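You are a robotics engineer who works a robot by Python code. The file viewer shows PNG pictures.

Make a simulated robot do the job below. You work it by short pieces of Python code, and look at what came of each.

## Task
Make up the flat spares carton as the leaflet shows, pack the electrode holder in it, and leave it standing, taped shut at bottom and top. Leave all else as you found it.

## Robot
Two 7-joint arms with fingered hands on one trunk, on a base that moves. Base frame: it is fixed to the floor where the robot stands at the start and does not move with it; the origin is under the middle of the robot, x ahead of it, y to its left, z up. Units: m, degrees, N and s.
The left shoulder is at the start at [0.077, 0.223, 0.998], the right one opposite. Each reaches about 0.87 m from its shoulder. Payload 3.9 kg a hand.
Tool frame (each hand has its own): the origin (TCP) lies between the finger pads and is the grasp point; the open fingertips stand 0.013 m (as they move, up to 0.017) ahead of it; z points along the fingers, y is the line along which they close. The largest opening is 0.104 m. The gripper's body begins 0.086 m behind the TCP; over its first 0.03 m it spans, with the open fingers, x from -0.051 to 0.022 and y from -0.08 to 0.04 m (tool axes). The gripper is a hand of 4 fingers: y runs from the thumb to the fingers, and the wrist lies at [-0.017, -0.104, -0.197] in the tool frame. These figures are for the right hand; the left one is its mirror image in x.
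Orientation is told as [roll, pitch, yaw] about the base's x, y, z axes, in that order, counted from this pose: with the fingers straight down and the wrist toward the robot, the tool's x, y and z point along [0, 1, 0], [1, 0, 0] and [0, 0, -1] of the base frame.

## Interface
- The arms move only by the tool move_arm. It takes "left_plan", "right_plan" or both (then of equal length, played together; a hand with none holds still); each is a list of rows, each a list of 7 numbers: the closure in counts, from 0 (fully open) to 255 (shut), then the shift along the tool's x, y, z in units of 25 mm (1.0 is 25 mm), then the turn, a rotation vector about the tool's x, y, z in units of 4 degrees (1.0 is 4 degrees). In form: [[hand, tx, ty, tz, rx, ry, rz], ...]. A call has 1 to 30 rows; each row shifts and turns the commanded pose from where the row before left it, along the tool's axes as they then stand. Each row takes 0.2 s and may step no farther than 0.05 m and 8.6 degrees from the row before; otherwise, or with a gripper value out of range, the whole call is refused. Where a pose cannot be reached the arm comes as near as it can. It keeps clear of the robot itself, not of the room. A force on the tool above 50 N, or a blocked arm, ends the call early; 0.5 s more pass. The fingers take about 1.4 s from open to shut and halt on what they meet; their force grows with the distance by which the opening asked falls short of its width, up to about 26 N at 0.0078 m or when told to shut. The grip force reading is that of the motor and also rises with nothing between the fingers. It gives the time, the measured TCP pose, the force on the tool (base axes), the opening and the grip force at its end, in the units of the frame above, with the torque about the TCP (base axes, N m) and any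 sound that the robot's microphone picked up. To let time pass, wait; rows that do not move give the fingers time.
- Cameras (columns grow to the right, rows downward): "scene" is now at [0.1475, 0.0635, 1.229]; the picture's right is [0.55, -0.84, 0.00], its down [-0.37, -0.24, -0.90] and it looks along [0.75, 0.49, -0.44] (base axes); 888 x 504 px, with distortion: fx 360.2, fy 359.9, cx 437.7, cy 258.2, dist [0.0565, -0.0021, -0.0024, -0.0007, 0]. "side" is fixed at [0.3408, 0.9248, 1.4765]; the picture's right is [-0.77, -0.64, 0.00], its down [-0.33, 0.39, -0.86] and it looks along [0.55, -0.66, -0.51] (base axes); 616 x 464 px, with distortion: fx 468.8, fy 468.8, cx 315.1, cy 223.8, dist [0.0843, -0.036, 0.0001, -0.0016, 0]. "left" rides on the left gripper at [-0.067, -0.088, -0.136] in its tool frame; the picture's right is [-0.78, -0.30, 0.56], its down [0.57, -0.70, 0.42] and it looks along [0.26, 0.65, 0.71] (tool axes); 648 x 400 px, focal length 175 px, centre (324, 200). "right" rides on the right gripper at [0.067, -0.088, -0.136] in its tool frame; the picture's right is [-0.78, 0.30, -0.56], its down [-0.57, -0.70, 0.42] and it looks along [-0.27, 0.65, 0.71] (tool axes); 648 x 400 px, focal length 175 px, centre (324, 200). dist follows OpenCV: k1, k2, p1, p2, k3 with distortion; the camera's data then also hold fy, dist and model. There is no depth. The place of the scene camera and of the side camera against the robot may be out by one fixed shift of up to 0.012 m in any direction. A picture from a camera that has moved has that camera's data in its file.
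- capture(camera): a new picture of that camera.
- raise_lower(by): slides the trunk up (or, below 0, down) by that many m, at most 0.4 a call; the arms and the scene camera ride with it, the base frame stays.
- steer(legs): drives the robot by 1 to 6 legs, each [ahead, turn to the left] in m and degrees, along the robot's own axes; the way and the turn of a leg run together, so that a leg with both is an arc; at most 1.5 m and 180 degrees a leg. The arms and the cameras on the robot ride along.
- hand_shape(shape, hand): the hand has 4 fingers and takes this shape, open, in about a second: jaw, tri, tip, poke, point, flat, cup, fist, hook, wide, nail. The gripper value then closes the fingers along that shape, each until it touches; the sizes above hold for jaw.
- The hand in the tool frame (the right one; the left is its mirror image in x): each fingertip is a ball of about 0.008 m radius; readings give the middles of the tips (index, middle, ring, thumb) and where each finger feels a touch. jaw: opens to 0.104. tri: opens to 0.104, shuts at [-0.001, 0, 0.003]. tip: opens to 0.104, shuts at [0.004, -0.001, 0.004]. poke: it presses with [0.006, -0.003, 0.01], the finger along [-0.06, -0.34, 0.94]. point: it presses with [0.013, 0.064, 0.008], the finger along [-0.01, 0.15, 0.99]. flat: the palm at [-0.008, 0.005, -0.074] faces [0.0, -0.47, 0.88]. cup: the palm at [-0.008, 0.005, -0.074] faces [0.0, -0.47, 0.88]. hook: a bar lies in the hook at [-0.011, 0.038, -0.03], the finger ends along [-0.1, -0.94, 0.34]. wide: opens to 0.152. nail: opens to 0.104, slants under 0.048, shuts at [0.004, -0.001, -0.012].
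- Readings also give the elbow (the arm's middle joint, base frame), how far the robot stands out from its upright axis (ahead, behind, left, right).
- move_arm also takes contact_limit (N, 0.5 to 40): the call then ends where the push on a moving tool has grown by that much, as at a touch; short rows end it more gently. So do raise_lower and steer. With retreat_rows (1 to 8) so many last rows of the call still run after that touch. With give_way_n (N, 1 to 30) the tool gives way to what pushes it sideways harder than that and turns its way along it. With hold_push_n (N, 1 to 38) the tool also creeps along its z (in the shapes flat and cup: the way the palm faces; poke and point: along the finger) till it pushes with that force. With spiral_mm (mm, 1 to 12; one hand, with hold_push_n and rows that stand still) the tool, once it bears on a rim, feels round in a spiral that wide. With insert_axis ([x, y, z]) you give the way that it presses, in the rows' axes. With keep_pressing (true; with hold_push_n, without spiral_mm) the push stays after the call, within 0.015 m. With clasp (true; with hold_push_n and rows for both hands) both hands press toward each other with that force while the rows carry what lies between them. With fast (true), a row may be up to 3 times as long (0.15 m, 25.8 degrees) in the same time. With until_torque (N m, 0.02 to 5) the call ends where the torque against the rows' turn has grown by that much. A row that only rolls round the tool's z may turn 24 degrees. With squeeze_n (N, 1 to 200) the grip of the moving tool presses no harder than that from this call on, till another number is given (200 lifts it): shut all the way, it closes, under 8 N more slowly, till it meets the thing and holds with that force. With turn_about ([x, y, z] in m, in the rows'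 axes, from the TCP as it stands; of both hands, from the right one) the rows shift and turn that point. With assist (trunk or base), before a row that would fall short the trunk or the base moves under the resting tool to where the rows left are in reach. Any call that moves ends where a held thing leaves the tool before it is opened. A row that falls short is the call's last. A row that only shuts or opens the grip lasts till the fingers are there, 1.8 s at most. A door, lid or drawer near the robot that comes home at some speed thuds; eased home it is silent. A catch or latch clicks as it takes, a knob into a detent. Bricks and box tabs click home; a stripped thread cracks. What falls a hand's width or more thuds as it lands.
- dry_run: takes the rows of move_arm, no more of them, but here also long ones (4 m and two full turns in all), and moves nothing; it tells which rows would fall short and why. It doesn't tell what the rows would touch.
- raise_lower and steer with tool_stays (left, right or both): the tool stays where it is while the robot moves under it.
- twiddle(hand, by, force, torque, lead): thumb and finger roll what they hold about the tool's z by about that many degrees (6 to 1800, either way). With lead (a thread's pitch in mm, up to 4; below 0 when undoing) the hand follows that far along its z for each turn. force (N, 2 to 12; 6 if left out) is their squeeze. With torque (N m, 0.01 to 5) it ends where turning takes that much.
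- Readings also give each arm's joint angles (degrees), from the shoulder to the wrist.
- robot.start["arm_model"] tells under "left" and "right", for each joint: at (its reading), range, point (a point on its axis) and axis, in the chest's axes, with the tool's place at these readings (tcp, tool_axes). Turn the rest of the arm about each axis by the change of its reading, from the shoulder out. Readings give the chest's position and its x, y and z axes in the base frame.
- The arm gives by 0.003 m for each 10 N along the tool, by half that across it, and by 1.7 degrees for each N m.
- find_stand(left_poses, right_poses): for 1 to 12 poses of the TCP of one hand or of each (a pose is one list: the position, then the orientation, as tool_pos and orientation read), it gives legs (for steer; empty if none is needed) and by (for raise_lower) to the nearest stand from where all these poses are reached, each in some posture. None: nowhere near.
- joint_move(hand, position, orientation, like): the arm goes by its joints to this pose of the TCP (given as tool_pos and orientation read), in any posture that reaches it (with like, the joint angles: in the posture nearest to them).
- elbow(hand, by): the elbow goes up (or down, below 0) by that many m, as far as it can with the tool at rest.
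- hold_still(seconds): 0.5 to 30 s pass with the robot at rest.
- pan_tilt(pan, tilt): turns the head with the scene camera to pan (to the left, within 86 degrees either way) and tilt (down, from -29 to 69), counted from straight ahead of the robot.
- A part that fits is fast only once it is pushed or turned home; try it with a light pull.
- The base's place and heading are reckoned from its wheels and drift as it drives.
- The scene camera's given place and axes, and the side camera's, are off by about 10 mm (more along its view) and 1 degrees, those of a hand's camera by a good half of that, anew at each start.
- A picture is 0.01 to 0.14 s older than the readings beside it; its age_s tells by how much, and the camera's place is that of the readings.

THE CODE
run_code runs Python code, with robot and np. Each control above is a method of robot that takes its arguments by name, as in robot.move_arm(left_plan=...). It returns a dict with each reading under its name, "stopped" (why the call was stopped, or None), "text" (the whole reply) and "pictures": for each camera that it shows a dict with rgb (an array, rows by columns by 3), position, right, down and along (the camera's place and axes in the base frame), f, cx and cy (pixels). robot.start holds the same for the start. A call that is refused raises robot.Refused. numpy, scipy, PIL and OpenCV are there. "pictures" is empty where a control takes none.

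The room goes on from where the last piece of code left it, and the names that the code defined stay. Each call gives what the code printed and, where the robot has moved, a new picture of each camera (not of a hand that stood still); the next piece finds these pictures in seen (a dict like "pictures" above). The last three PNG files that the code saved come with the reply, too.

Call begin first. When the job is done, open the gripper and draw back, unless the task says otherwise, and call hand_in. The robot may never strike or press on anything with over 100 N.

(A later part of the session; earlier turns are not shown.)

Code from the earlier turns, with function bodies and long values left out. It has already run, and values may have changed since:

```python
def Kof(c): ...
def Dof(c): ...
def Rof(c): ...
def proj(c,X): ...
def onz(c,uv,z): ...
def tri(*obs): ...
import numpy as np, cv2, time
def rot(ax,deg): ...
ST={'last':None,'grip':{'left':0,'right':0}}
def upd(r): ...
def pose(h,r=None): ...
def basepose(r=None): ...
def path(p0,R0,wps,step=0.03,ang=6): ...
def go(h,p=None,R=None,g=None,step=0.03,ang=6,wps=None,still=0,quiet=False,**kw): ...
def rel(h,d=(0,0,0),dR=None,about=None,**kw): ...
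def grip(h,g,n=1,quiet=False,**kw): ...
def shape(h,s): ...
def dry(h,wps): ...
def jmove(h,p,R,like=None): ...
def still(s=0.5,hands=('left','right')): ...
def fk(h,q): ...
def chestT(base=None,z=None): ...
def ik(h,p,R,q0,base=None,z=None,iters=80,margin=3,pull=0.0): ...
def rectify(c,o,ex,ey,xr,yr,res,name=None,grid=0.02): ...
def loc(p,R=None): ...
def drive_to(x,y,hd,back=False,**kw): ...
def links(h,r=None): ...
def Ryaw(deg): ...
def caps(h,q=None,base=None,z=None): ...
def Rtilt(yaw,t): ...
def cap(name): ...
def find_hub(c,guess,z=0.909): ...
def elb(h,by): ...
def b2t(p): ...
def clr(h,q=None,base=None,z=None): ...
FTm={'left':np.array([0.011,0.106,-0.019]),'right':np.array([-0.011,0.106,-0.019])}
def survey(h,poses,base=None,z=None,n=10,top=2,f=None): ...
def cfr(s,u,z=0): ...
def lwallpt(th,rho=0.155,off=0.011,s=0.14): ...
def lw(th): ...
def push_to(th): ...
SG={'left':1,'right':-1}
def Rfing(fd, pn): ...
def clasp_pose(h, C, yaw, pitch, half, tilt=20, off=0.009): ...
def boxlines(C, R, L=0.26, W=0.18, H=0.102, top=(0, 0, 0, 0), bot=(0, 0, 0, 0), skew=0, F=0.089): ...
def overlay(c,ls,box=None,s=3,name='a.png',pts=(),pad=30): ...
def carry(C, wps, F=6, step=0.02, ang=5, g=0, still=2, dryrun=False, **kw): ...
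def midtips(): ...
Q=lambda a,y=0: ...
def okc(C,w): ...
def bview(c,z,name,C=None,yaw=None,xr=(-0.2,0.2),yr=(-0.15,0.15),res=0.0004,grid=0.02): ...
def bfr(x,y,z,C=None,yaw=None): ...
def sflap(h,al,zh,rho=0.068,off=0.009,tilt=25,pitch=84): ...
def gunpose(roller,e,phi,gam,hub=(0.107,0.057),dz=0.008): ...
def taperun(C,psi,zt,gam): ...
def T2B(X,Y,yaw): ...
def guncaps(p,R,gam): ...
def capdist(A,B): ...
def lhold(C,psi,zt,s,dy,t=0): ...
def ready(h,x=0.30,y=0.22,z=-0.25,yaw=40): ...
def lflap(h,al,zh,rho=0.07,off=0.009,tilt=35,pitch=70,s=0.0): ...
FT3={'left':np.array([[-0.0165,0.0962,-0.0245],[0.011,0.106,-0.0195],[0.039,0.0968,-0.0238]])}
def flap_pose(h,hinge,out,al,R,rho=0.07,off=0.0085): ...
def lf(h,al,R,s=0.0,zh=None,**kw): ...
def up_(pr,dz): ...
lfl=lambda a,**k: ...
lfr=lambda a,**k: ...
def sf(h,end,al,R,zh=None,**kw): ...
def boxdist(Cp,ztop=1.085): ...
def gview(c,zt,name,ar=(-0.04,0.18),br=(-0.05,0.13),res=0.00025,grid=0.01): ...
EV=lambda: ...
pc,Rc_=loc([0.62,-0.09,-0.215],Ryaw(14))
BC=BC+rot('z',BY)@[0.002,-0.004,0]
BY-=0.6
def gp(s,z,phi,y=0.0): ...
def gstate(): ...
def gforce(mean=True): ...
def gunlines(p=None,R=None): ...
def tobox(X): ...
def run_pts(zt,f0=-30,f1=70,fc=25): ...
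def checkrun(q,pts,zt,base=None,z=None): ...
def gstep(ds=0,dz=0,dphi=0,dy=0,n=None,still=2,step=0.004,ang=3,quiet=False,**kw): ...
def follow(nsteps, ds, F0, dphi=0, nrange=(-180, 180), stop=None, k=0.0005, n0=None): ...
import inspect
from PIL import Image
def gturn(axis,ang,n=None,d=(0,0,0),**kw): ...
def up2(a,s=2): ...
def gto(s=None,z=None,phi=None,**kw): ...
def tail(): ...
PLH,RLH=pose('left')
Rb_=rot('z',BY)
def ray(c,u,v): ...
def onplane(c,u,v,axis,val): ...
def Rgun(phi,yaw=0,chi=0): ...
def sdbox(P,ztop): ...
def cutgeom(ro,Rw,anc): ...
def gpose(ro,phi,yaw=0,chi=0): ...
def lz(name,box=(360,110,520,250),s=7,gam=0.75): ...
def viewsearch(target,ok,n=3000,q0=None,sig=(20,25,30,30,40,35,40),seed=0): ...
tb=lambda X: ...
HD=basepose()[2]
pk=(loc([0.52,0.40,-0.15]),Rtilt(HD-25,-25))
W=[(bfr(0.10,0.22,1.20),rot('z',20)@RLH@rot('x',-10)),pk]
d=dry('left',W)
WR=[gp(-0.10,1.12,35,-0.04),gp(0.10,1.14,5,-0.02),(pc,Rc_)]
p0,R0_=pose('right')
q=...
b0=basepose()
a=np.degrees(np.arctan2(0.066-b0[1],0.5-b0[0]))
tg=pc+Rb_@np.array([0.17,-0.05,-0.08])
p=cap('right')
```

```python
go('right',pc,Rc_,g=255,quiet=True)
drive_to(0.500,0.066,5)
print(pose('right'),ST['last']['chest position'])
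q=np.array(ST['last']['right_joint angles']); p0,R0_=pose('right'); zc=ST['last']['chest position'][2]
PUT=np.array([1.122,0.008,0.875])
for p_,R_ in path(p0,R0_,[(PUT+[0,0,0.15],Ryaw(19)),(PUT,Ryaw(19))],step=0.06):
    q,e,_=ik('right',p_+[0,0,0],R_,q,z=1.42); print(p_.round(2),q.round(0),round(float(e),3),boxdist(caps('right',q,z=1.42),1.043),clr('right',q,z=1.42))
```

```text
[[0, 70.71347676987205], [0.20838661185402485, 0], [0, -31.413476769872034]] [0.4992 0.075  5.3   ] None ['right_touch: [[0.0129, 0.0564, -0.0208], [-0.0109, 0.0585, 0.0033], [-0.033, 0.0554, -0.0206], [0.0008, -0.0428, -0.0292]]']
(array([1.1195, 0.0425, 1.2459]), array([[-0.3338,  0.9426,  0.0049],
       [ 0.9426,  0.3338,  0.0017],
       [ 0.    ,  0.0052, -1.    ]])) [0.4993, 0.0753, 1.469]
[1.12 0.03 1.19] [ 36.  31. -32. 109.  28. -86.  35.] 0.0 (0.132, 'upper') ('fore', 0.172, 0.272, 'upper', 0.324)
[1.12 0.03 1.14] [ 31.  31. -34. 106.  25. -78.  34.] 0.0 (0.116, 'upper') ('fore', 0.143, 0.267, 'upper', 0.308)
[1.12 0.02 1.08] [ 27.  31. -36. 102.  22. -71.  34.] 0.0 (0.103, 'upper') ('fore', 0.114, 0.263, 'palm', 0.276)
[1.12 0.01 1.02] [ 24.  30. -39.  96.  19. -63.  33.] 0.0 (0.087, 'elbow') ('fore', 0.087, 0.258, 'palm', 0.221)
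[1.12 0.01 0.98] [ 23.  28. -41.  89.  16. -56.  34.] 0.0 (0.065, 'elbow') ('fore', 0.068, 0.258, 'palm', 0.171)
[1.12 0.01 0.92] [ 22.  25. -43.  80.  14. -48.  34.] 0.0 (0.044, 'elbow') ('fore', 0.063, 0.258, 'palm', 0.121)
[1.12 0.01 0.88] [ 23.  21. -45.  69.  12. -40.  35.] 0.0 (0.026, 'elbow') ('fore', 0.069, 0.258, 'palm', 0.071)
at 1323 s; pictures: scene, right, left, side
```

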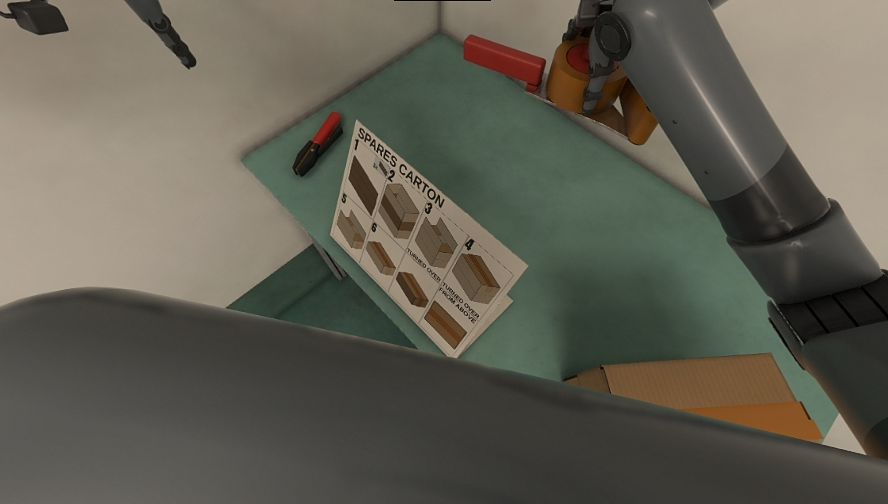

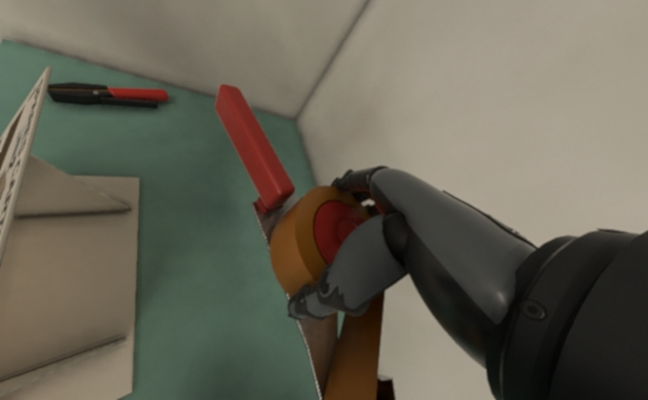

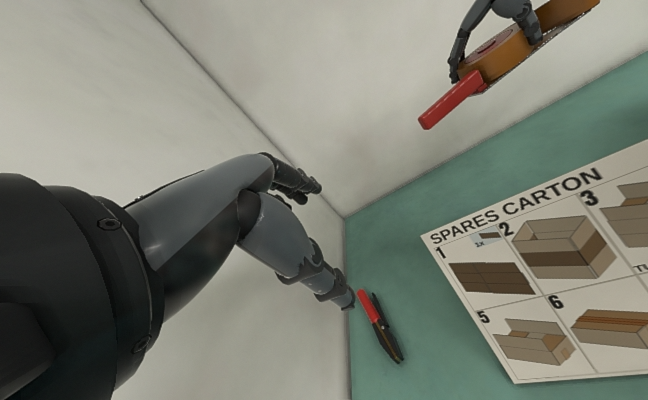

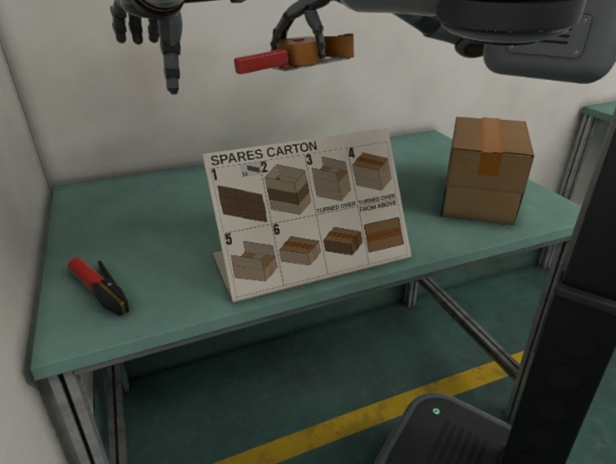

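```python
upd(robot.raise_lower(by=-0.045))
RP=Ryaw(19)@rot('x',-2.6)
go('right',PUT+[0,0,0.20],RP,g=255,quiet=True)
elb('right',0.12)
go('right',PUT+[0,0,0.10],RP,g=255,quiet=True)
print(boxdist(caps('right'),1.043),clr('right'),ST['last']['right_joint angles'])
go('right',PUT+[0,0,0.025],RP,g=255,still=2,step=0.02)
print(boxdist(caps('right'),1.043),clr('right'))
```

```text
elbow [ 0.8064 -0.3152  1.3221] [ 46.  55. -68. 105.  30. -52.  61.] ['right_touch: [[0.0121, 0.0567, -0.0205], [-0.0112, 0.058, 0.0041], [-0.0318, 0.055, -0.0212], [0.001, -0.0443, -0.0286]]']
(0.124, 'elbow') ('fore', 0.083, 0.259, 'palm', 0.173) [39.7, 46.3, -70.7, 91.0, 19.2, -42.4, 63.6]
R p[1.1232 0.0076 0.9028] z[ 0.04  0.01 -1.  ] y[0.94 0.33 0.05] F[ 0.1  0.7 -4.9] T[-0.04  0.06  0.02] gap 0.0987 gf 26.2 q[ 36  38 -72  76  12 -34  66]
  t 1330.5 stopped: None ['left_mean force: [0.16, -0.27, -0.21]', 'right_mean force: [-0.02, -0.1, -4.45]', 'right_touch: [[0.0122, 0.0559, -0.0196], [-0.01, 0.0583, 0.0038], [-0.032, 0.0549, -0.0206], [0.0011, -0.0442, -0.0286]]', "right joints allow a turn about the tool's z of: [100.0, -80.0]"]
(0.08, 'elbow') ('fore', 0.092, 0.258, 'palm', 0.1)
at 1331 s; pictures: scene, right, left, side
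```

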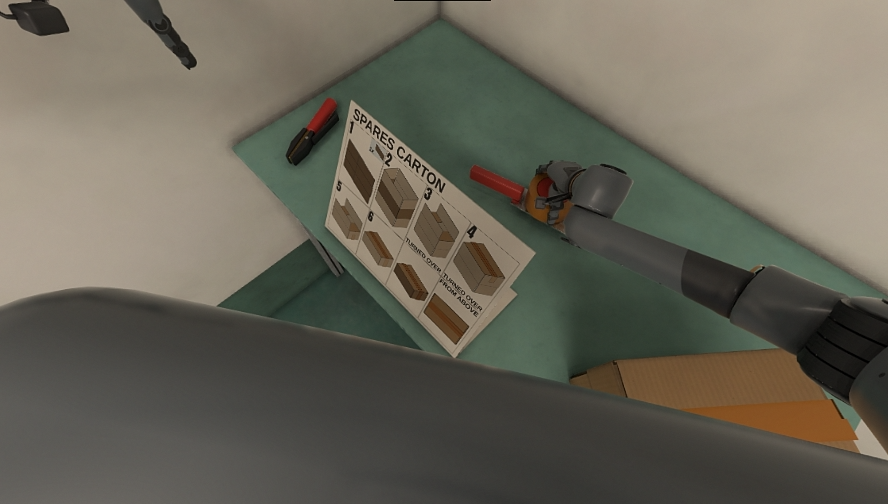

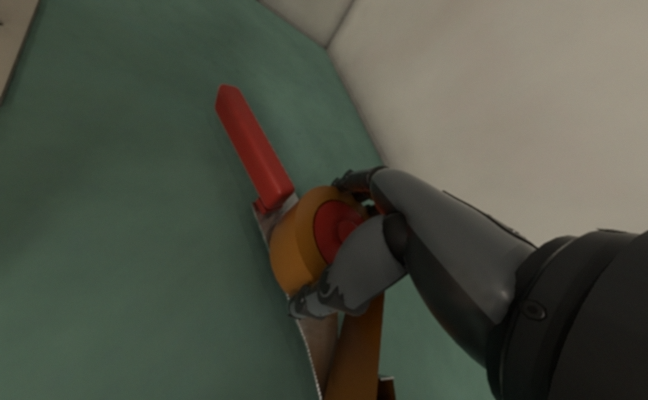

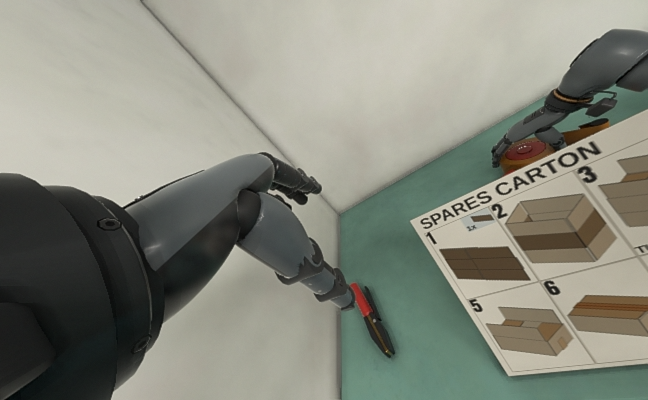

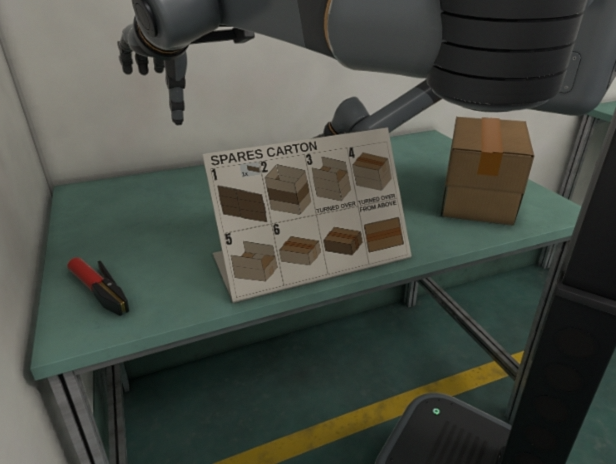

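```python
go('right',PUT+[0,0,-0.004],RP,g=255,step=0.003,contact_limit=5,still=0)
still(0.5)
PUTP=pose('right')
grip('right',0,n=2)
rel('right',(0,0,0.13),g=0,step=0.02,still=1)
c=cap('right'); h_,r_=find_hub(c,PUT[:2]); print(h_,r_,b2t(np.array([*h_,0.9])))
```

```text
R p[1.1228 0.0072 0.8802] z[ 0.05  0.02 -1.  ] y[0.94 0.33 0.05] F[-0.9 -0.5 -1.8] T[ 0.14 -0.09 -0.02] gap 0.0987 gf 26.2 q[ 35  34 -72  70  10 -31  66]
  t 1333.0 stopped: stopped in row 10 (right hand): the force on the tool changed by as much as was asked; the commanded pose now lies on the row's line, as far along as the tool got ['right_touch: [[0.0121, 0.0554, -0.0204], [-0.0111, 0.0578, 0.0043], [-0.0319, 0.0547, -0.0201], [0.0003, -0.0447, -0.0288]]', "right joints allow a turn about the tool's z of: [90.0, -70.0]", "stopped in row 10 (right hand): the force on the tool changed by as much as was asked; the commanded pose now lies on the row's line, as far along as the tool got"]
L p[0.9775 0.5252 1.276 ] z[ 0.4  -0.14 -0.91] y[ 0.86 -0.3   0.42] F[ 0.  -0.1 -0.6] T[ 0.02 -0.01 -0.01] gap 0.1039 gf 0.1 q[-38  83  36 122 101 -31 -15]
R p[1.1227 0.0077 0.8806] z[ 0.05  0.02 -1.  ] y[0.94 0.33 0.05] F[ 0.2 -0.4 -0.4] T[ 0.12 -0.07  0.04] gap 0.0987 gf 25.9 q[ 35  34 -72  70  10 -31  66]
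  t 1333.5 stopped: None ['left_mean force: [-0.23, 0.09, -0.06]', 'right_mean force: [-0.54, -0.97, -1.22]', 'right_touch: [[0.0126, 0.0559, -0.0212], [-0.011, 0.0576, 0.0039], [-0.0318, 0.0549, -0.0201], [0.0011, -0.0436, -0.0288]]']
R p[1.1221 0.0087 0.8794] z[ 0.05  0.01 -1.  ] y[0.94 0.33 0.05] F[ 0.8  0.3 -0.1] T[ 0.   -0.01  0.01] gap 0.1515 gf 0.1 q[ 35  34 -72  70  10 -31  66]
  t 1336.0 stopped: None ['left_mean force: [-0.01, -0.18, -0.05]', 'right_mean force: [-0.4, -0.34, 0.02]', "right joints allow a turn about the tool's z of: [90.0, -70.0]"]
R p[1.1216 0.0077 1.0079] z[ 0.05  0.01 -1.  ] y[0.94 0.33 0.05] F[ 0.2 -0.7  0.2] T[ 0.01 -0.02 -0.01] gap 0.1516 gf 0.0 q[ 41  49 -69  96  22 -46  62]
  t 1337.9 stopped: None ["right joints allow a turn about the tool's z of: [140.0, -40.0]"]
[1.1183 0.0008] 0.03606182247202541 [0.9871 0.5257 0.9   ]
at 1338 s; pictures: scene, right, side
```

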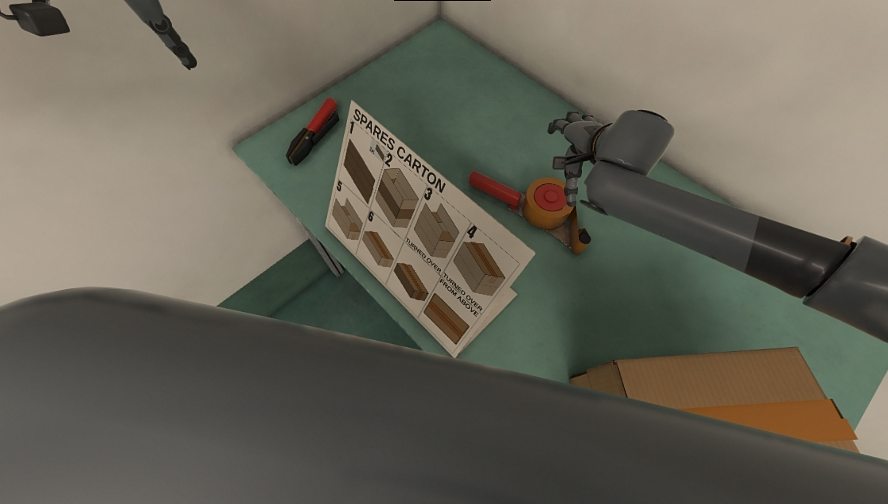

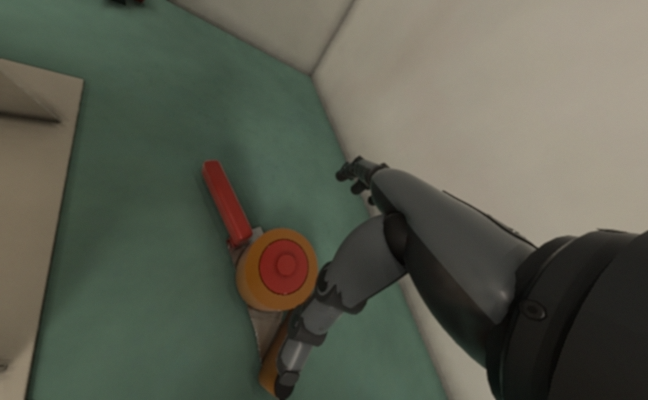

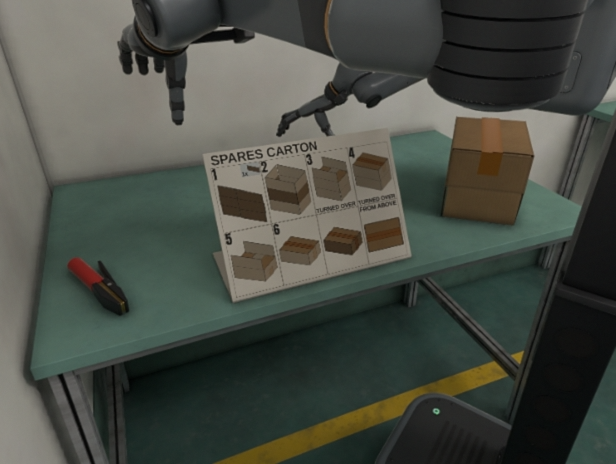

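```python
print(FT3,FTm)
def cpose(h,C,yaw,pitch,half,tilt=23,off=0.009,two=True):
    Rz=rot('z',yaw); lat=Rz@[0,SG[h],0]; f=Rz@np.array([np.cos(np.radians(pitch)),0,-np.sin(np.radians(pitch))])
    t=np.radians(tilt); R=Rfing(f*np.cos(t)-lat*np.sin(t),-lat); T=np.array(FT3[h])
    if two:
        best=min(np.arange(-20,20,0.1),key=lambda a:abs((rot(f,a)@R@(T[2]-T[1]))@lat)); R=rot(f,best)@R; tip=(T[1]+T[2])/2
    else: tip=T[1]
    return np.array(C)+lat*(half+off)-R@tip,R
for h in ('left','right'):
    p_,R_=cpose(h,[0,0,0],0,0,0.132); print(h,(p_+np.array(FT3[h])@R_.T).round(4))
def sv(base,z,yaws,C0=(0.739,-0.273)):
    out=[]
    for h in ('left','right'):
        poses=[cpose(h,[*C0,zz],y_,pt,0.132) for zz,y_,pt in ((0.943,yaws[0],0),(1.0,yaws[0],0),(1.04,np.mean(yaws),30),(1.04,np.mean(yaws),60),(1.0,yaws[1],90),(0.905,yaws[1],90))]
        out.append(survey(h,poses,base=base,z=z,n=8,top=1))
    return out
for base in ((0.1415,-0.3106,13.9),(0.13,-0.38,20),(0.15,-0.42,22)):
    for z in (1.30,1.38):
        print(base,z,b2t(np.array([base[0],base[1],0]))[:2].round(2)); 
        for o in sv(base,z,(22,22)): print('   ',o)
```

```text
{'left': array([[-0.0165,  0.0962, -0.0245],
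       [ 0.011 ,  0.106 , -0.0195],
       [ 0.039 ,  0.0968, -0.0238]]), 'right': array([[ 0.0165,  0.0962, -0.0245],
       [-0.011 ,  0.106 , -0.0195],
       [-0.039 ,  0.0968, -0.0238]])} {'left': array([ 0.011,  0.106, -0.019]), 'right': array([-0.011,  0.106, -0.019])}
left [[-0.0054  0.1485  0.0409]
 [ 0.0048  0.141   0.0141]
 [-0.0048  0.141  -0.0141]]
right [[-0.0054 -0.1485  0.0409]
 [ 0.0048 -0.141   0.0141]
 [-0.0048 -0.141  -0.0141]]
(0.1415, -0.3106, 13.9) 1.3 [ 0.27 -0.21]
    [(4, [53, 49, -107, 112, 106, 64, 48], [91, 53, -111, 96, 157, -17, 110], 0.103, 0.059)]
    [(3, [23, -13, 63, 86, 70, -108, 3], [37, 25, 6, 65, 70, -104, 97], 0.443, 0.058)]
(0.1415, -0.3106, 13.9) 1.38 [ 0.27 -0.21]
    [(12, [8, 34, -63, 91, 57, 35, 65], [18, -10, 3, 86, 35, -86, 112], 0.102, 0.059)]
    [(3, [24, -4, 65, 63, 68, -105, -12], [41, 18, 14, 47, 55, -100, 82], 0.443, 0.058)]
(0.13, -0.38, 20) 1.3 [ 0.29 -0.27]
    [(17, [12, 43, -58, 104, 60, 25, 70], [29, 7, -8, 86, 55, -87, 123], 0.103, 0.059)]
    [(3, [27, -19, 70, 91, 64, -107, 1], [35, 21, 12, 69, 63, -103, 101], 0.443, 0.058)]
(0.13, -0.38, 20) 1.38 [ 0.29 -0.27]
    [(25, [17, 36, -68, 84, 52, 38, 79], [29, 11, -15, 75, 61, -75, 117], 0.102, 0.059)]
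    [(3, [26, -11, 72, 69, 63, -103, -13], [39, 14, 22, 52, 48, -99, 86], 0.443, 0.058)]
(0.15, -0.42, 22) 1.3 [ 0.33 -0.3 ]
    [(15, [14, 49, -62, 103, 56, 29, 77], [31, 23, -19, 87, 71, -79, 126], 0.103, 0.059)]
    [(3, [9, -19, 49, 98, 76, -94, 4], [30, 16, 13, 78, 60, -103, 105], 0.443, 0.058)]
(0.15, -0.42, 22) 1.38 [ 0.33 -0.3 ]
    [(24, [18, 40, -71, 83, 49, 41, 84], [31, 23, -26, 76, 75, -69, 117], 0.102, 0.059)]
    [(3, [26, -18, 74, 77, 62, -103, -14], [33, 9, 22, 63, 46, -100, 91], 0.443, 0.058)]
at 1338 s; pictures: none, as the robot has not moved
```

```python
def sv(base,z,yaws,C0=(0.739,-0.273),p0=0,hs=('left','right'),two=False,top=1):
    out=[]
    for h in hs:
        poses=[cpose(h,[*C0,zz],y_,pt+p0,0.132,two=(h=='left' or two)) for zz,y_,pt in ((0.943,yaws[0],0),(1.0,yaws[0],0),(1.04,np.mean(yaws),30),(1.04,np.mean(yaws),60),(1.0,yaws[1],90),(0.905,yaws[1],90))]
        out.append(survey(h,poses,base=base,z=z,n=10,top=top))
    return out
for base in ((0.13,-0.38,20),(0.15,-0.36,12),(0.17,-0.33,5)):
    for z in (1.30,1.38):
        print(base,z,b2t(np.array([base[0],base[1],0]))[:2].round(2)); 
        for o in sv(base,z,(22,22),top=2): print('   ',o)
```

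```text
(0.13, -0.38, 20) 1.3 [ 0.29 -0.27]
    [(26, [22, 47, -59, 86, -138, -32, -80], [44, 39, -47, 66, -76, 58, -72], 0.103, 0.059), (17, [12, 43, -58, 104, 60, 25, 70], [29, 7, -8, 86, 55, -87, 123], 0.103, 0.059)]
    [(3, [12, -13, 50, 93, 73, -95, 1], [35, 27, 5, 68, 73, -104, 98], 0.446, 0.053), (3, [24, -19, 66, 92, 61, -105, -3], [35, 27, 4, 68, 73, -104, 98], 0.446, 0.053)]
(0.13, -0.38, 20) 1.38 [ 0.29 -0.27]
    [(25, [17, 36, -68, 84, 52, 38, 79], [29, 11, -15, 75, 61, -75, 117], 0.102, 0.059), (19, [-7, -4, -2, 84, 104, -49, -17], [28, -1, -1, 73, 46, -83, 110], 0.102, 0.059)]
    [(3, [12, -5, 48, 73, 78, -90, -13], [38, 19, 11, 52, 59, -101, 84], 0.446, 0.053), (3, [24, -11, 69, 72, 60, -101, -17], [38, 19, 11, 52, 59, -101, 84], 0.446, 0.053)]
(0.15, -0.36, 12) 1.3 [ 0.3  -0.25]
    [(23, [9, 52, -52, 94, -133, -34, -89], [23, 34, -18, 80, -99, 69, -65], 0.103, 0.059), (5, [-23, -1, -5, 112, 96, -40, -1], [21, -7, 9, 98, 38, -99, 118], 0.103, 0.059)]
    [(3, [12, -14, 42, 91, 73, -95, 0], [39, 22, -1, 65, 72, -104, 97], 0.446, 0.053), (3, [20, -20, 55, 91, 63, -103, -3], [39, 22, -2, 65, 72, -104, 97], 0.446, 0.053)]
(0.15, -0.36, 12) 1.38 [ 0.3  -0.25]
    [(23, [11, 43, -56, 76, -141, -43, -83], [25, 39, -34, 70, -85, 55, -75], 0.102, 0.059), (17, [7, 42, -63, 93, 56, 39, 70], [15, 10, -5, 90, 54, -80, 119], 0.102, 0.059)]
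    [(3, [14, -7, 42, 71, 76, -91, -13], [42, 15, 6, 48, 59, -100, 82], 0.446, 0.053), (3, [23, -13, 61, 70, 61, -100, -17], [42, 15, 6, 48, 59, -100, 83], 0.446, 0.053)]
(0.17, -0.33, 5) 1.3 [ 0.31 -0.21]
    [(4, [-2, 54, -48, 100, -126, -37, -99], [85, 75, -126, 110, 26, 13, -132], 0.102, 0.059), (-1, [-29, 15, -10, 116, 122, -25, -17], [91, 72, -117, 109, 161, -14, 103], 0.102, 0.059)]
    [(3, [39, 61, -75, 74, -157, -54, -50], [94, 32, -138, 47, -161, -73, 60], 0.446, 0.053), (3, [36, 61, -71, 75, -161, -53, -48], [94, 32, -138, 47, -161, -73, 60], 0.446, 0.053)]
(0.17, -0.33, 5) 1.38 [ 0.31 -0.21]
    [(26, [2, 45, -52, 82, -135, -45, -92], [7, 26, -6, 83, -109, 67, -72], 0.102, 0.059), (9, [-5, 43, -56, 99, 56, 40, 64], [6, 2, 3, 101, 45, -86, 118], 0.102, 0.059)]
    [(3, [22, -12, 53, 67, 63, -100, -17], [46, 12, 1, 45, 60, -100, 80], 0.446, 0.053), (3, [39, 46, -80, 51, -156, -64, -53], [80, 22, -137, 26, -161, -77, 58], 0.446, 0.053)]
at 1338 s; pictures: none, as the robot has not moved
```

```python
print(robot.start['arm_model']['right']['range'],robot.start['arm_model']['left']['range'])
for base in ((0.16,-0.51,22),(0.11,-0.53,22),(0.13,-0.46,22),(0.14,-0.45,12)):
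    for z in (1.25,1.38):
        print(base,z,b2t(np.array([base[0],base[1],0]))[:2].round(2)); 
        for o in sv(base,z,(22,22),top=2): print('   ',o)
```

```text
[[-66.0, 170.0], [-23.0, 147.0], [-147.0, 147.0], [2.0, 144.0], [-164.0, 164.0], [-115.0, 115.0], [-172.0, 172.0]] [[-66.0, 170.0], [-23.0, 147.0], [-147.0, 147.0], [2.0, 144.0], [-164.0, 164.0], [-115.0, 115.0], [-172.0, 172.0]]
(0.16, -0.51, 22) 1.25 [ 0.38 -0.38]
    [(15, [17, 64, -60, 107, 53, 33, 91], [47, 52, -41, 83, 108, -66, 120], 0.102, 0.059), (4, [-2, -17, 23, 108, 78, -74, 12], [36, 10, 10, 81, 55, -103, 114], 0.103, 0.059)]
    [(14, [16, 64, -59, 109, 54, 27, 85], [48, 52, -42, 81, 111, -71, 114], 0.446, 0.053), (14, [16, 64, -60, 109, 55, 27, 84], [49, 52, -42, 81, 111, -71, 114], 0.446, 0.053)]
(0.16, -0.51, 22) 1.38 [ 0.38 -0.38]
    [(28, [21, 46, -73, 76, 45, 50, 97], [54, 46, -65, 63, 125, -54, 99], 0.102, 0.059), (12, [3, -9, 26, 79, 90, -73, -10], [36, 5, 13, 61, 48, -92, 97], 0.102, 0.059)]
    [(26, [21, 48, -73, 79, 46, 43, 91], [57, 46, -69, 62, 130, -58, 93], 0.446, 0.053), (26, [22, 48, -75, 79, 48, 44, 90], [55, 46, -67, 62, 128, -59, 94], 0.446, 0.053)]
(0.11, -0.53, 22) 1.25 [ 0.35 -0.42]
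    [(24, [25, 59, -64, 96, 51, 34, 99], [68, 49, -67, 60, 130, -62, 106], 0.102, 0.059), (5, [10, -16, 28, 97, 75, -74, 11], [52, 5, 22, 58, 42, -102, 103], 0.102, 0.059)]
    [(24, [26, 60, -64, 98, 52, 28, 92], [64, 46, -58, 59, 123, -71, 103], 0.446, 0.053), (24, [31, 62, -71, 99, 61, 31, 87], [64, 46, -56, 59, 122, -72, 104], 0.446, 0.053)]
(0.11, -0.53, 22) 1.38 [ 0.35 -0.42]
    [(14, [12, 22, -11, 61, 138, -51, -25], [63, 23, -51, 20, 116, -70, 85], 0.103, 0.059), (13, [15, -6, 31, 66, 88, -72, -13], [59, 15, 0, 19, 65, -78, 85], 0.103, 0.059)]
    [(14, [12, -6, 27, 69, 84, -68, -14], [60, 19, -26, 21, 90, -79, 83], 0.446, 0.053), (5, [16, -11, 37, 69, 76, -74, -15], [60, 19, -26, 21, 90, -79, 83], 0.446, 0.053)]
(0.13, -0.46, 22) 1.25 [ 0.33 -0.35]
    [(17, [18, 55, -58, 107, 58, 26, 82], [41, 34, -26, 82, 86, -76, 127], 0.103, 0.059), (15, [77, 54, -127, 108, 102, 67, 73], [79, 55, -88, 78, 143, -46, 109], 0.103, 0.059)]
    [(3, [5, -17, 34, 105, 72, -84, 9], [39, 22, 5, 74, 70, -105, 108], 0.446, 0.053), (3, [8, -20, 39, 105, 69, -87, 8], [39, 22, 5, 74, 70, -105, 108], 0.446, 0.053)]
(0.13, -0.46, 22) 1.38 [ 0.33 -0.35]
    [(29, [22, 40, -72, 76, 47, 44, 92], [42, 31, -39, 64, 94, -63, 110], 0.102, 0.059), (24, [57, 38, -123, 79, 94, 71, 80], [59, 41, -72, 62, 128, -49, 102], 0.102, 0.059)]
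    [(5, [7, -7, 34, 76, 83, -78, -12], [41, 11, 18, 51, 49, -98, 86], 0.446, 0.053), (3, [50, -16, 107, 70, 29, -106, -33], [74, 5, 115, 31, -47, -92, 57], 0.446, 0.053)]
(0.14, -0.45, 12) 1.25 [ 0.33 -0.33]
    [(4, [-13, -16, 18, 116, 81, -64, 12], [27, 10, 13, 94, 54, -103, 122], 0.103, 0.059), (3, [-15, 36, -8, 113, 136, -23, -7], [89, 71, -107, 90, 161, -37, 99], 0.102, 0.059)]
    [(3, [7, -17, 24, 100, 70, -82, 9], [48, 13, 0, 63, 65, -104, 104], 0.446, 0.053), (3, [34, 61, -61, 87, -161, -35, -48], [99, 32, -136, 47, -161, -69, 70], 0.446, 0.053)]
(0.14, -0.45, 12) 1.38 [ 0.33 -0.33]
    [(16, [-8, -6, 19, 88, 100, -61, -12], [23, 10, 9, 78, 53, -88, 107], 0.102, 0.059), (5, [13, 49, -53, 71, -146, -48, -70], [87, 45, -135, 63, -151, -43, 61], 0.102, 0.059)]
    [(8, [12, -9, 28, 70, 80, -78, -14], [55, 6, 13, 31, 47, -92, 80], 0.446, 0.053), (4, [22, -18, 50, 69, 62, -89, -18], [57, 4, 20, 29, 40, -93, 78], 0.446, 0.053)]
at 1338 s; pictures: none, as the robot has not moved
```

```python
go('right',pose('right')[0]+[-0.03,-0.03,0.22],Ryaw(19)@rot('x',-15),g=0,quiet=True)
upd(robot.raise_lower(by=0.04))
print(pose('right')[0],boxdist(caps('right'),1.043),clr('right'))
r=upd(robot.steer(legs=[[-0.30,0]])); print(basepose(),r['stopped'])
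r=upd(robot.pan_tilt(pan=-86,tilt=45)); c=cap('scene'); Image.fromarray(c['rgb']).save('/tmp/a.png')
```

```text
[ 1.0933 -0.0197  1.268 ] (0.311, 'elbow') ('fore', 0.241, 0.285, 'palm', 0.47)
[0.1986 0.0491 5.1   ] None
at 1345 s; pictures: scene, right, left, side, a.png
```

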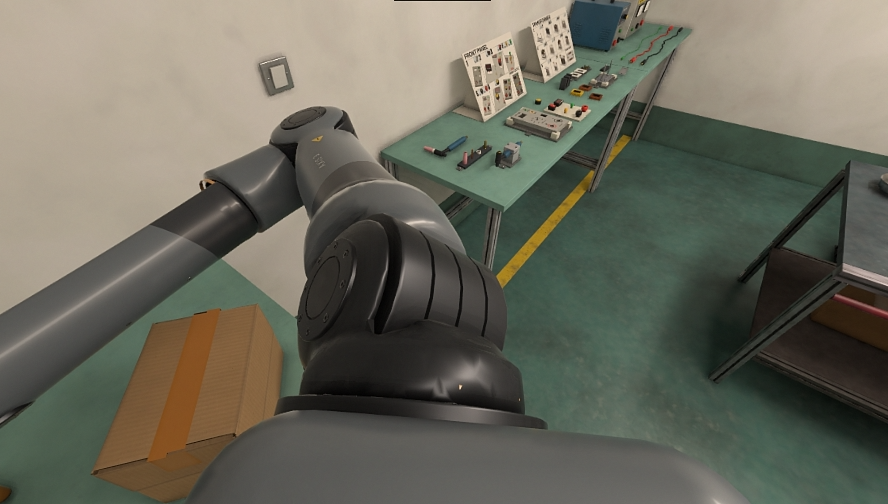

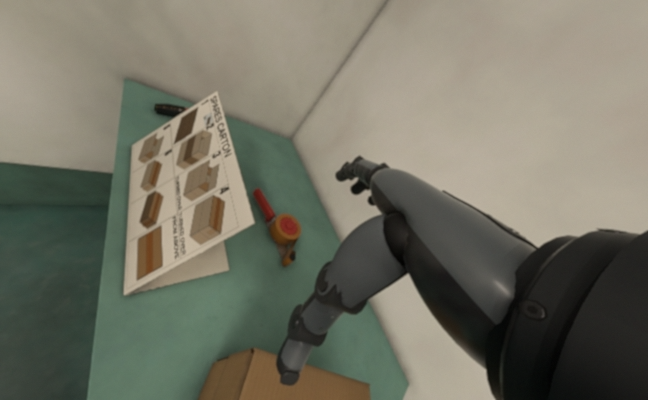

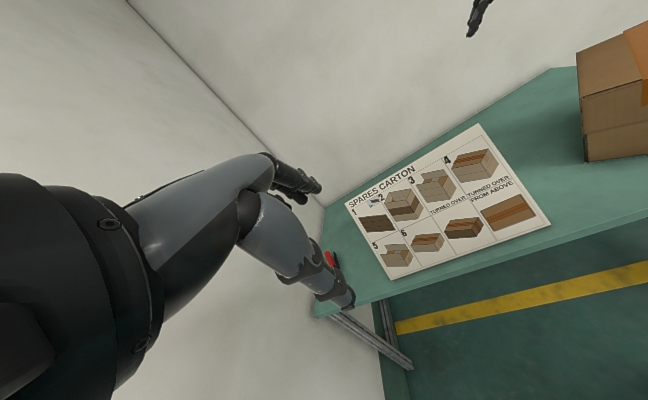

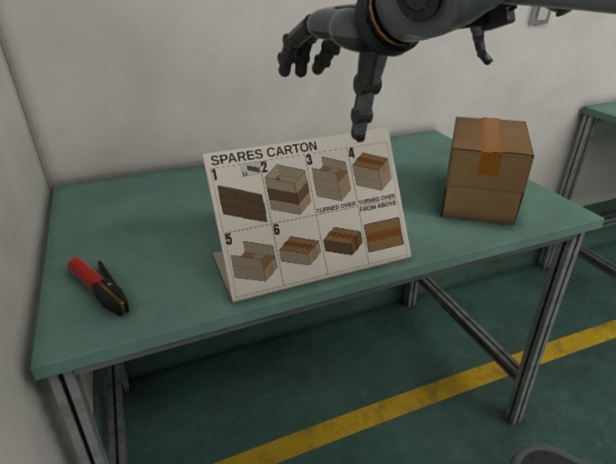

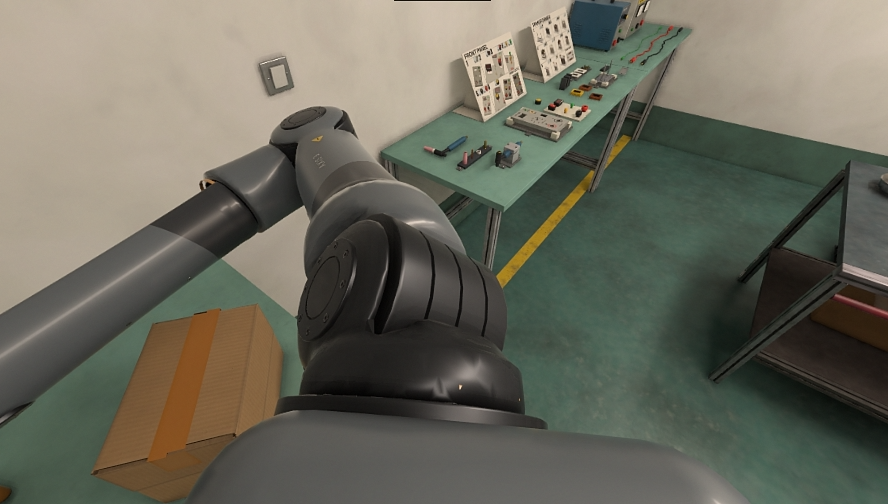

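```python
print('trolley leg foot',onz(c,(713,380),0),onz(c,(740,280),0),'top corner',onz(c,(838,275),0.85),onz(c,(850,161),0.85))
print('bench2 corner',onz(c,(503,208),0.851),onz(c,(380,153),0.851))
print([b2t(np.array(x)).round(2) for x in (onz(c,(713,380),0),onz(c,(503,208),0.851))])
```

```text
Traceback (most recent call last):
  File "code212", line 1, in <module>
    print('trolley leg foot',onz(c,(713,380),0),onz(c,(740,280),0),'top corner',onz(c,(838,275),0.85),onz(c,(850,161),0.85))
                             ~~~^^^^^^^^^^^^^^^
  File "code2", line 19, in onz
    o,d=ray(c,uv); return o+d*(z-o[2])/d[2]
        ~~~^^^^^^
TypeError: ray() missing 1 required positional argument: 'v'
at 1345 s; pictures: none, as the robot has not moved
```

```python
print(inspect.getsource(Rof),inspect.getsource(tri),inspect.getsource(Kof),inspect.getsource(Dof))
import cv2
def ray(c,uv,v=None):
    if v is not None: uv=(uv,v)
    n=cv2.undistortPoints(np.array([[uv]],float),Kof(c),Dof(c))[0,0]
    d=np.array(c['right'])*n[0]+np.array(c['down'])*n[1]+np.array(c['along']); return np.array(c['position'],float),d/np.linalg.norm(d)
c=cap('scene')
print(proj(c,onz(c,(713,380),0)))
print('trolley leg foot',onz(c,(713,380),0),onz(c,(740,280),0),'top corner',onz(c,(838,275),0.85),onz(c,(850,161),0.85))
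print('bench2 corner',onz(c,(503,208),0.851),onz(c,(380,153),0.851))
print([b2t(np.array(x)).round(2) for x in (onz(c,(713,380),0),onz(c,(503,208),0.851))])
```

```text
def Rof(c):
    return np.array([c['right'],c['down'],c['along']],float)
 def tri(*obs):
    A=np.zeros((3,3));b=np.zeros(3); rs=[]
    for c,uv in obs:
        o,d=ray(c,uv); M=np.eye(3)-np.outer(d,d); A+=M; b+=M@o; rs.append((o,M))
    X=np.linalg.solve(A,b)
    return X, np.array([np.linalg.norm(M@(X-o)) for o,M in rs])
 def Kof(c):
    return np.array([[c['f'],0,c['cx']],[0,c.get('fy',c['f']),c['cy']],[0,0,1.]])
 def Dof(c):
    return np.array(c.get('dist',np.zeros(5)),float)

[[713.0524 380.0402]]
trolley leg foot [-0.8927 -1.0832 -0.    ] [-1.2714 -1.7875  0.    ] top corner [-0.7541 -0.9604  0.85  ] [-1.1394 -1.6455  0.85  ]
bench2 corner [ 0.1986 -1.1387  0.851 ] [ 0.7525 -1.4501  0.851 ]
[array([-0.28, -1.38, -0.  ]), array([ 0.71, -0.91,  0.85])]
at 1345 s; pictures: none, as the robot has not moved
```

```python
upd(robot.pan_tilt(pan=0,tilt=50))
drive_to(-0.10,-0.615,22,back=True)
shape('left','flat'); shape('right','flat')
c=cap('scene'); overlay(c,boxlines([BC[0],BC[1],0.990],rot('z',BY),L=0.264,W=0.184,top=None,bot=(0,0,0,0)),s=5,name='/tmp/a.png')
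print(ST['last']['chest position'])
```

```text
[[0, 60.68983513659035], [-0.7281419985140262, 0], [0, -43.78983513659034]] [-0.1014 -0.6191 21.1   ] None []
[-0.1016, -0.616, 1.4667]
at 1358 s; pictures: scene, right, left, side, a.png
```

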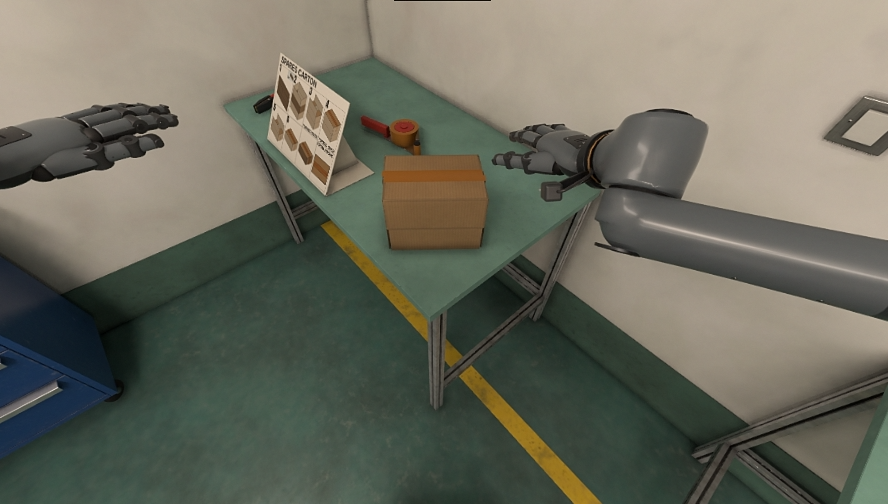

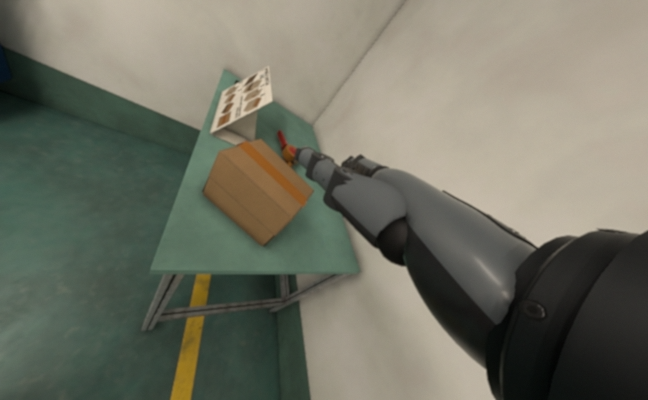

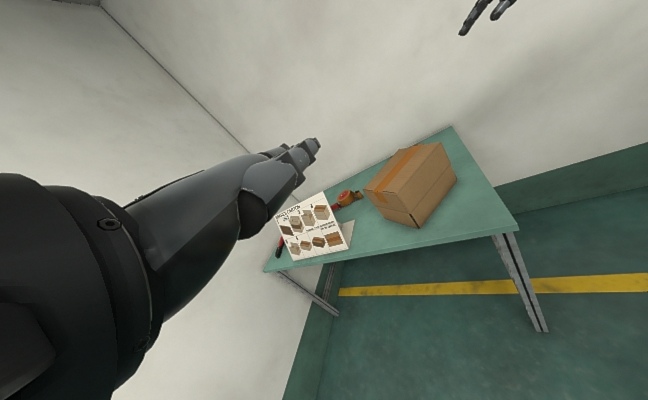

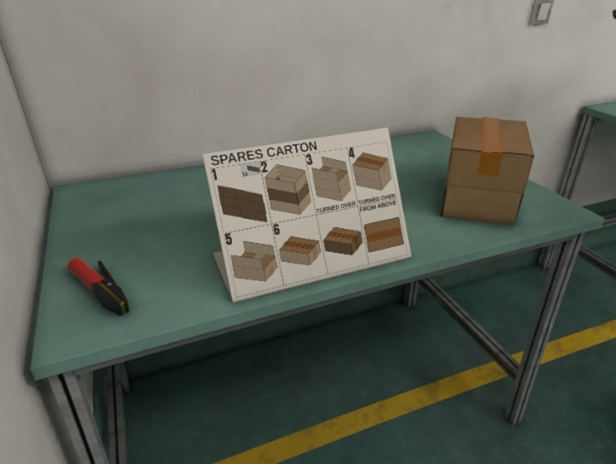

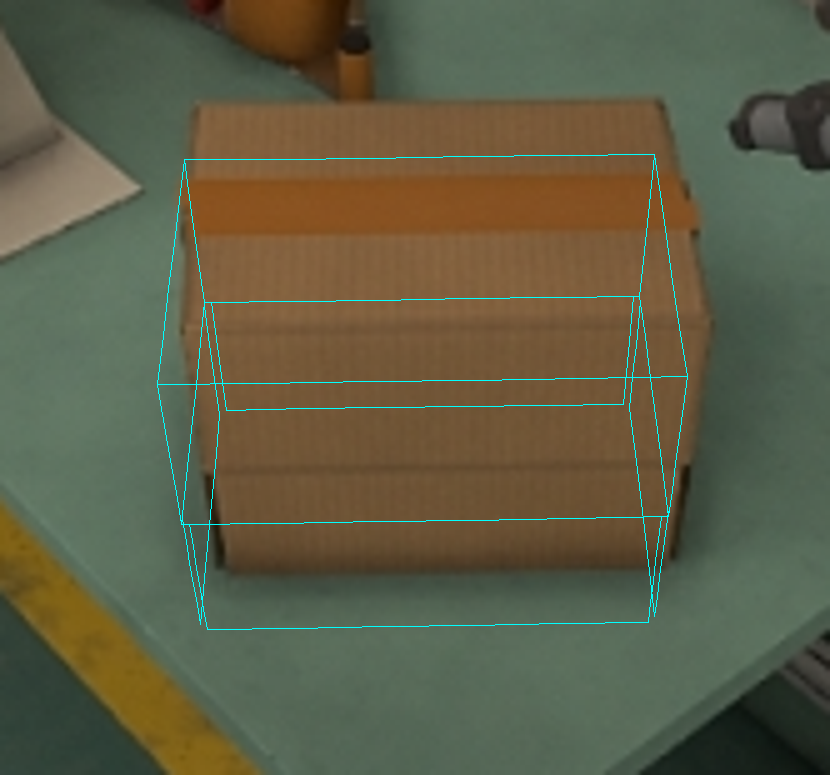

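```python
b=basepose(); HD=b[2]; Cf=np.array([b[0]+0.60*np.cos(np.radians(HD)),b[1]+0.60*np.sin(np.radians(HD)),1.09])
for h in ('left','right'):
    p_,R_=cpose(h,Cf,HD,0,0.19)
    q,e,_=ik(h,p_,R_,np.array([21,46,-73,76,45,50,97.])); print(h,q.round(0),e,np.round(ST['last'][h+'_joint angles']),clr(h,q),boxdist(caps(h,q),1.043))
    jmove(h,p_,R_,like=[float(x) for x in q])
```

```text
left [ 16.  62. -69.  93.  46.  48.  98.] 4.403553470964586e-06 [-37.  82.  35. 122. 100. -31. -15.] ('palm', 0.529, 0.924, 'palm', 0.29) (0.275, 'palm')
Traceback (most recent call last):
  File "code215", line 5, in <module>
    jmove(h,p_,R_,like=[float(x) for x in q])
    ~~~~~^^^^^^^^^^^^^^^^^^^^^^^^^^^^^^^^^^^^
Refused: it found no way there; nothing moved
at 1358 s; pictures: scene, side
```

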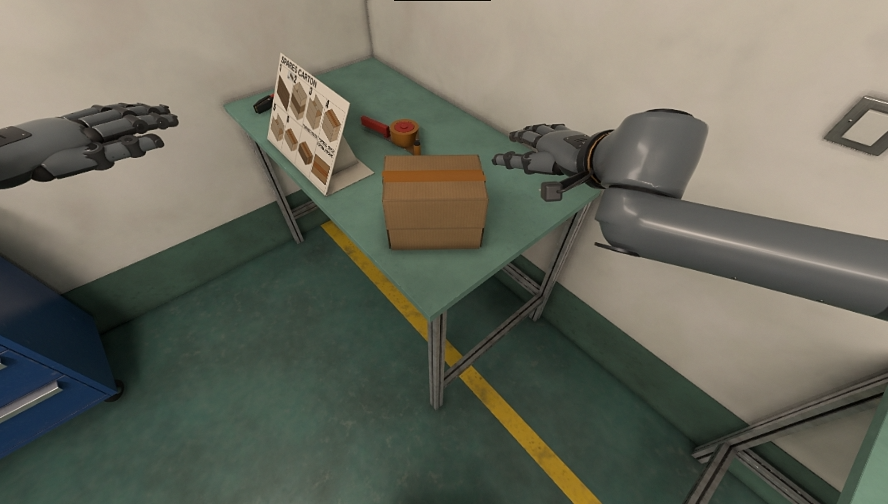

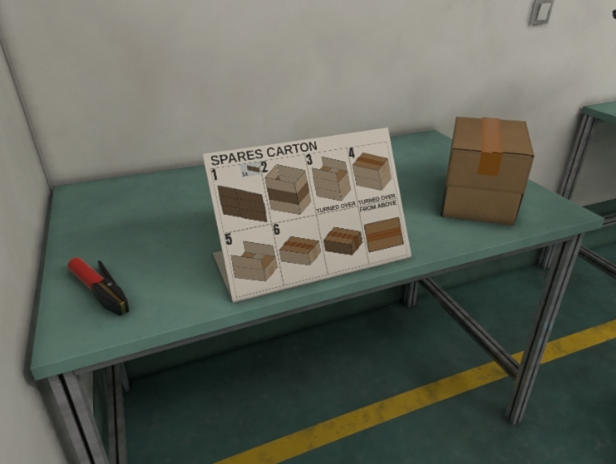

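```python
def fkw(h,q,base=None,z=None):
    p,R=fk(h,q)[:2]; c,Rc=chestT(base,z); return c+Rc@p,Rc@R
def jpath(h,qt,n=3,check=True):
    q0=np.array(ST['last'][h+'_joint angles'],float)
    for i in range(1,n+1):
        q=q0+(np.array(qt)-q0)*i/n; p_,R_=fkw(h,q)
        if check: print(q.round(0),p_.round(2),clr(h,q),boxdist(caps(h,q),1.043))
        else: jmove(h,p_,R_,like=[float(x) for x in q])
QT={}
for h in ('right','left'):
    p_,R_=cpose(h,Cf,HD,0,0.19)
    QT[h],e,_=ik(h,p_,R_,np.array([21,46,-73,76,45,50,97.])); print(h,np.round(ST['last'][h+'_joint angles']))
    jpath(h,QT[h],4)
```

```text
right [ 44.  74. -54. 129.  30. -56.  66.]
[ 37.  71. -58. 120.  34. -30.  74.] [ 0.48 -0.52  1.2 ] ('palm', 0.644, 0.556, 'palm', 0.403) (0.283, 'palm')
[ 30.  68. -62. 111.  38.  -4.  82.] [ 0.46 -0.51  1.16] ('palm', 0.647, 0.555, 'palm', 0.34) (0.246, 'palm')
[ 23.  65. -65. 102.  42.  22.  90.] [ 0.44 -0.54  1.13] ('palm', 0.684, 0.545, 'palm', 0.303) (0.248, 'palm')
[ 16.  62. -69.  93.  46.  48.  98.] [ 0.43 -0.6   1.12] ('palm', 0.752, 0.536, 'palm', 0.304) (0.294, 'palm')
left [-37.  82.  35. 122. 100. -31. -15.]
[-24.  77.   9. 115.  87. -11.  13.] [ 0.27 -0.03  1.25] ('palm', 0.604, 1.035, 'palm', 0.556) (0.46, 'palm')
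[-10.  72. -17. 107.  73.   9.  42.] [ 0.31 -0.07  1.19] ('palm', 0.549, 1.038, 'palm', 0.471) (0.394, 'palm')
[  3.  67. -43. 100.  59.  28.  70.] [ 0.33 -0.16  1.14] ('palm', 0.51, 0.984, 'palm', 0.374) (0.314, 'palm')
[ 16.  62. -69.  93.  46.  48.  98.] [ 0.3  -0.28  1.12] ('palm', 0.529, 0.924, 'palm', 0.29) (0.275, 'palm')
at 1358 s; pictures: none, as the robot has not moved
```

```python
jpath('right',QT['right'],2,check=False)
jpath('left',QT['left'],4,check=False)
print(np.round(ST['last']['left_joint angles']),np.round(ST['last']['right_joint angles']))
```

```text
R p[ 0.4594 -0.5103  1.1573] z[-0.28  0.73 -0.63] y[0.88 0.45 0.13] F[-0.3  1.1  0.4] T[ 0.    0.02 -0.07] gap 0.096 gf 0.0 q[ 30  68 -62 111  40  -4  80]
Traceback (most recent call last):
  File "code217", line 1, in <module>
    jpath('right',QT['right'],2,check=False)
    ~~~~~^^^^^^^^^^^^^^^^^^^^^^^^^^^^^^^^^^^
  File "code216", line 8, in jpath
    else: jmove(h,p_,R_,like=[float(x) for x in q])
          ~~~~~^^^^^^^^^^^^^^^^^^^^^^^^^^^^^^^^^^^^
Refused: it found no way there; nothing moved
at 1360 s; pictures: scene, right, side
```

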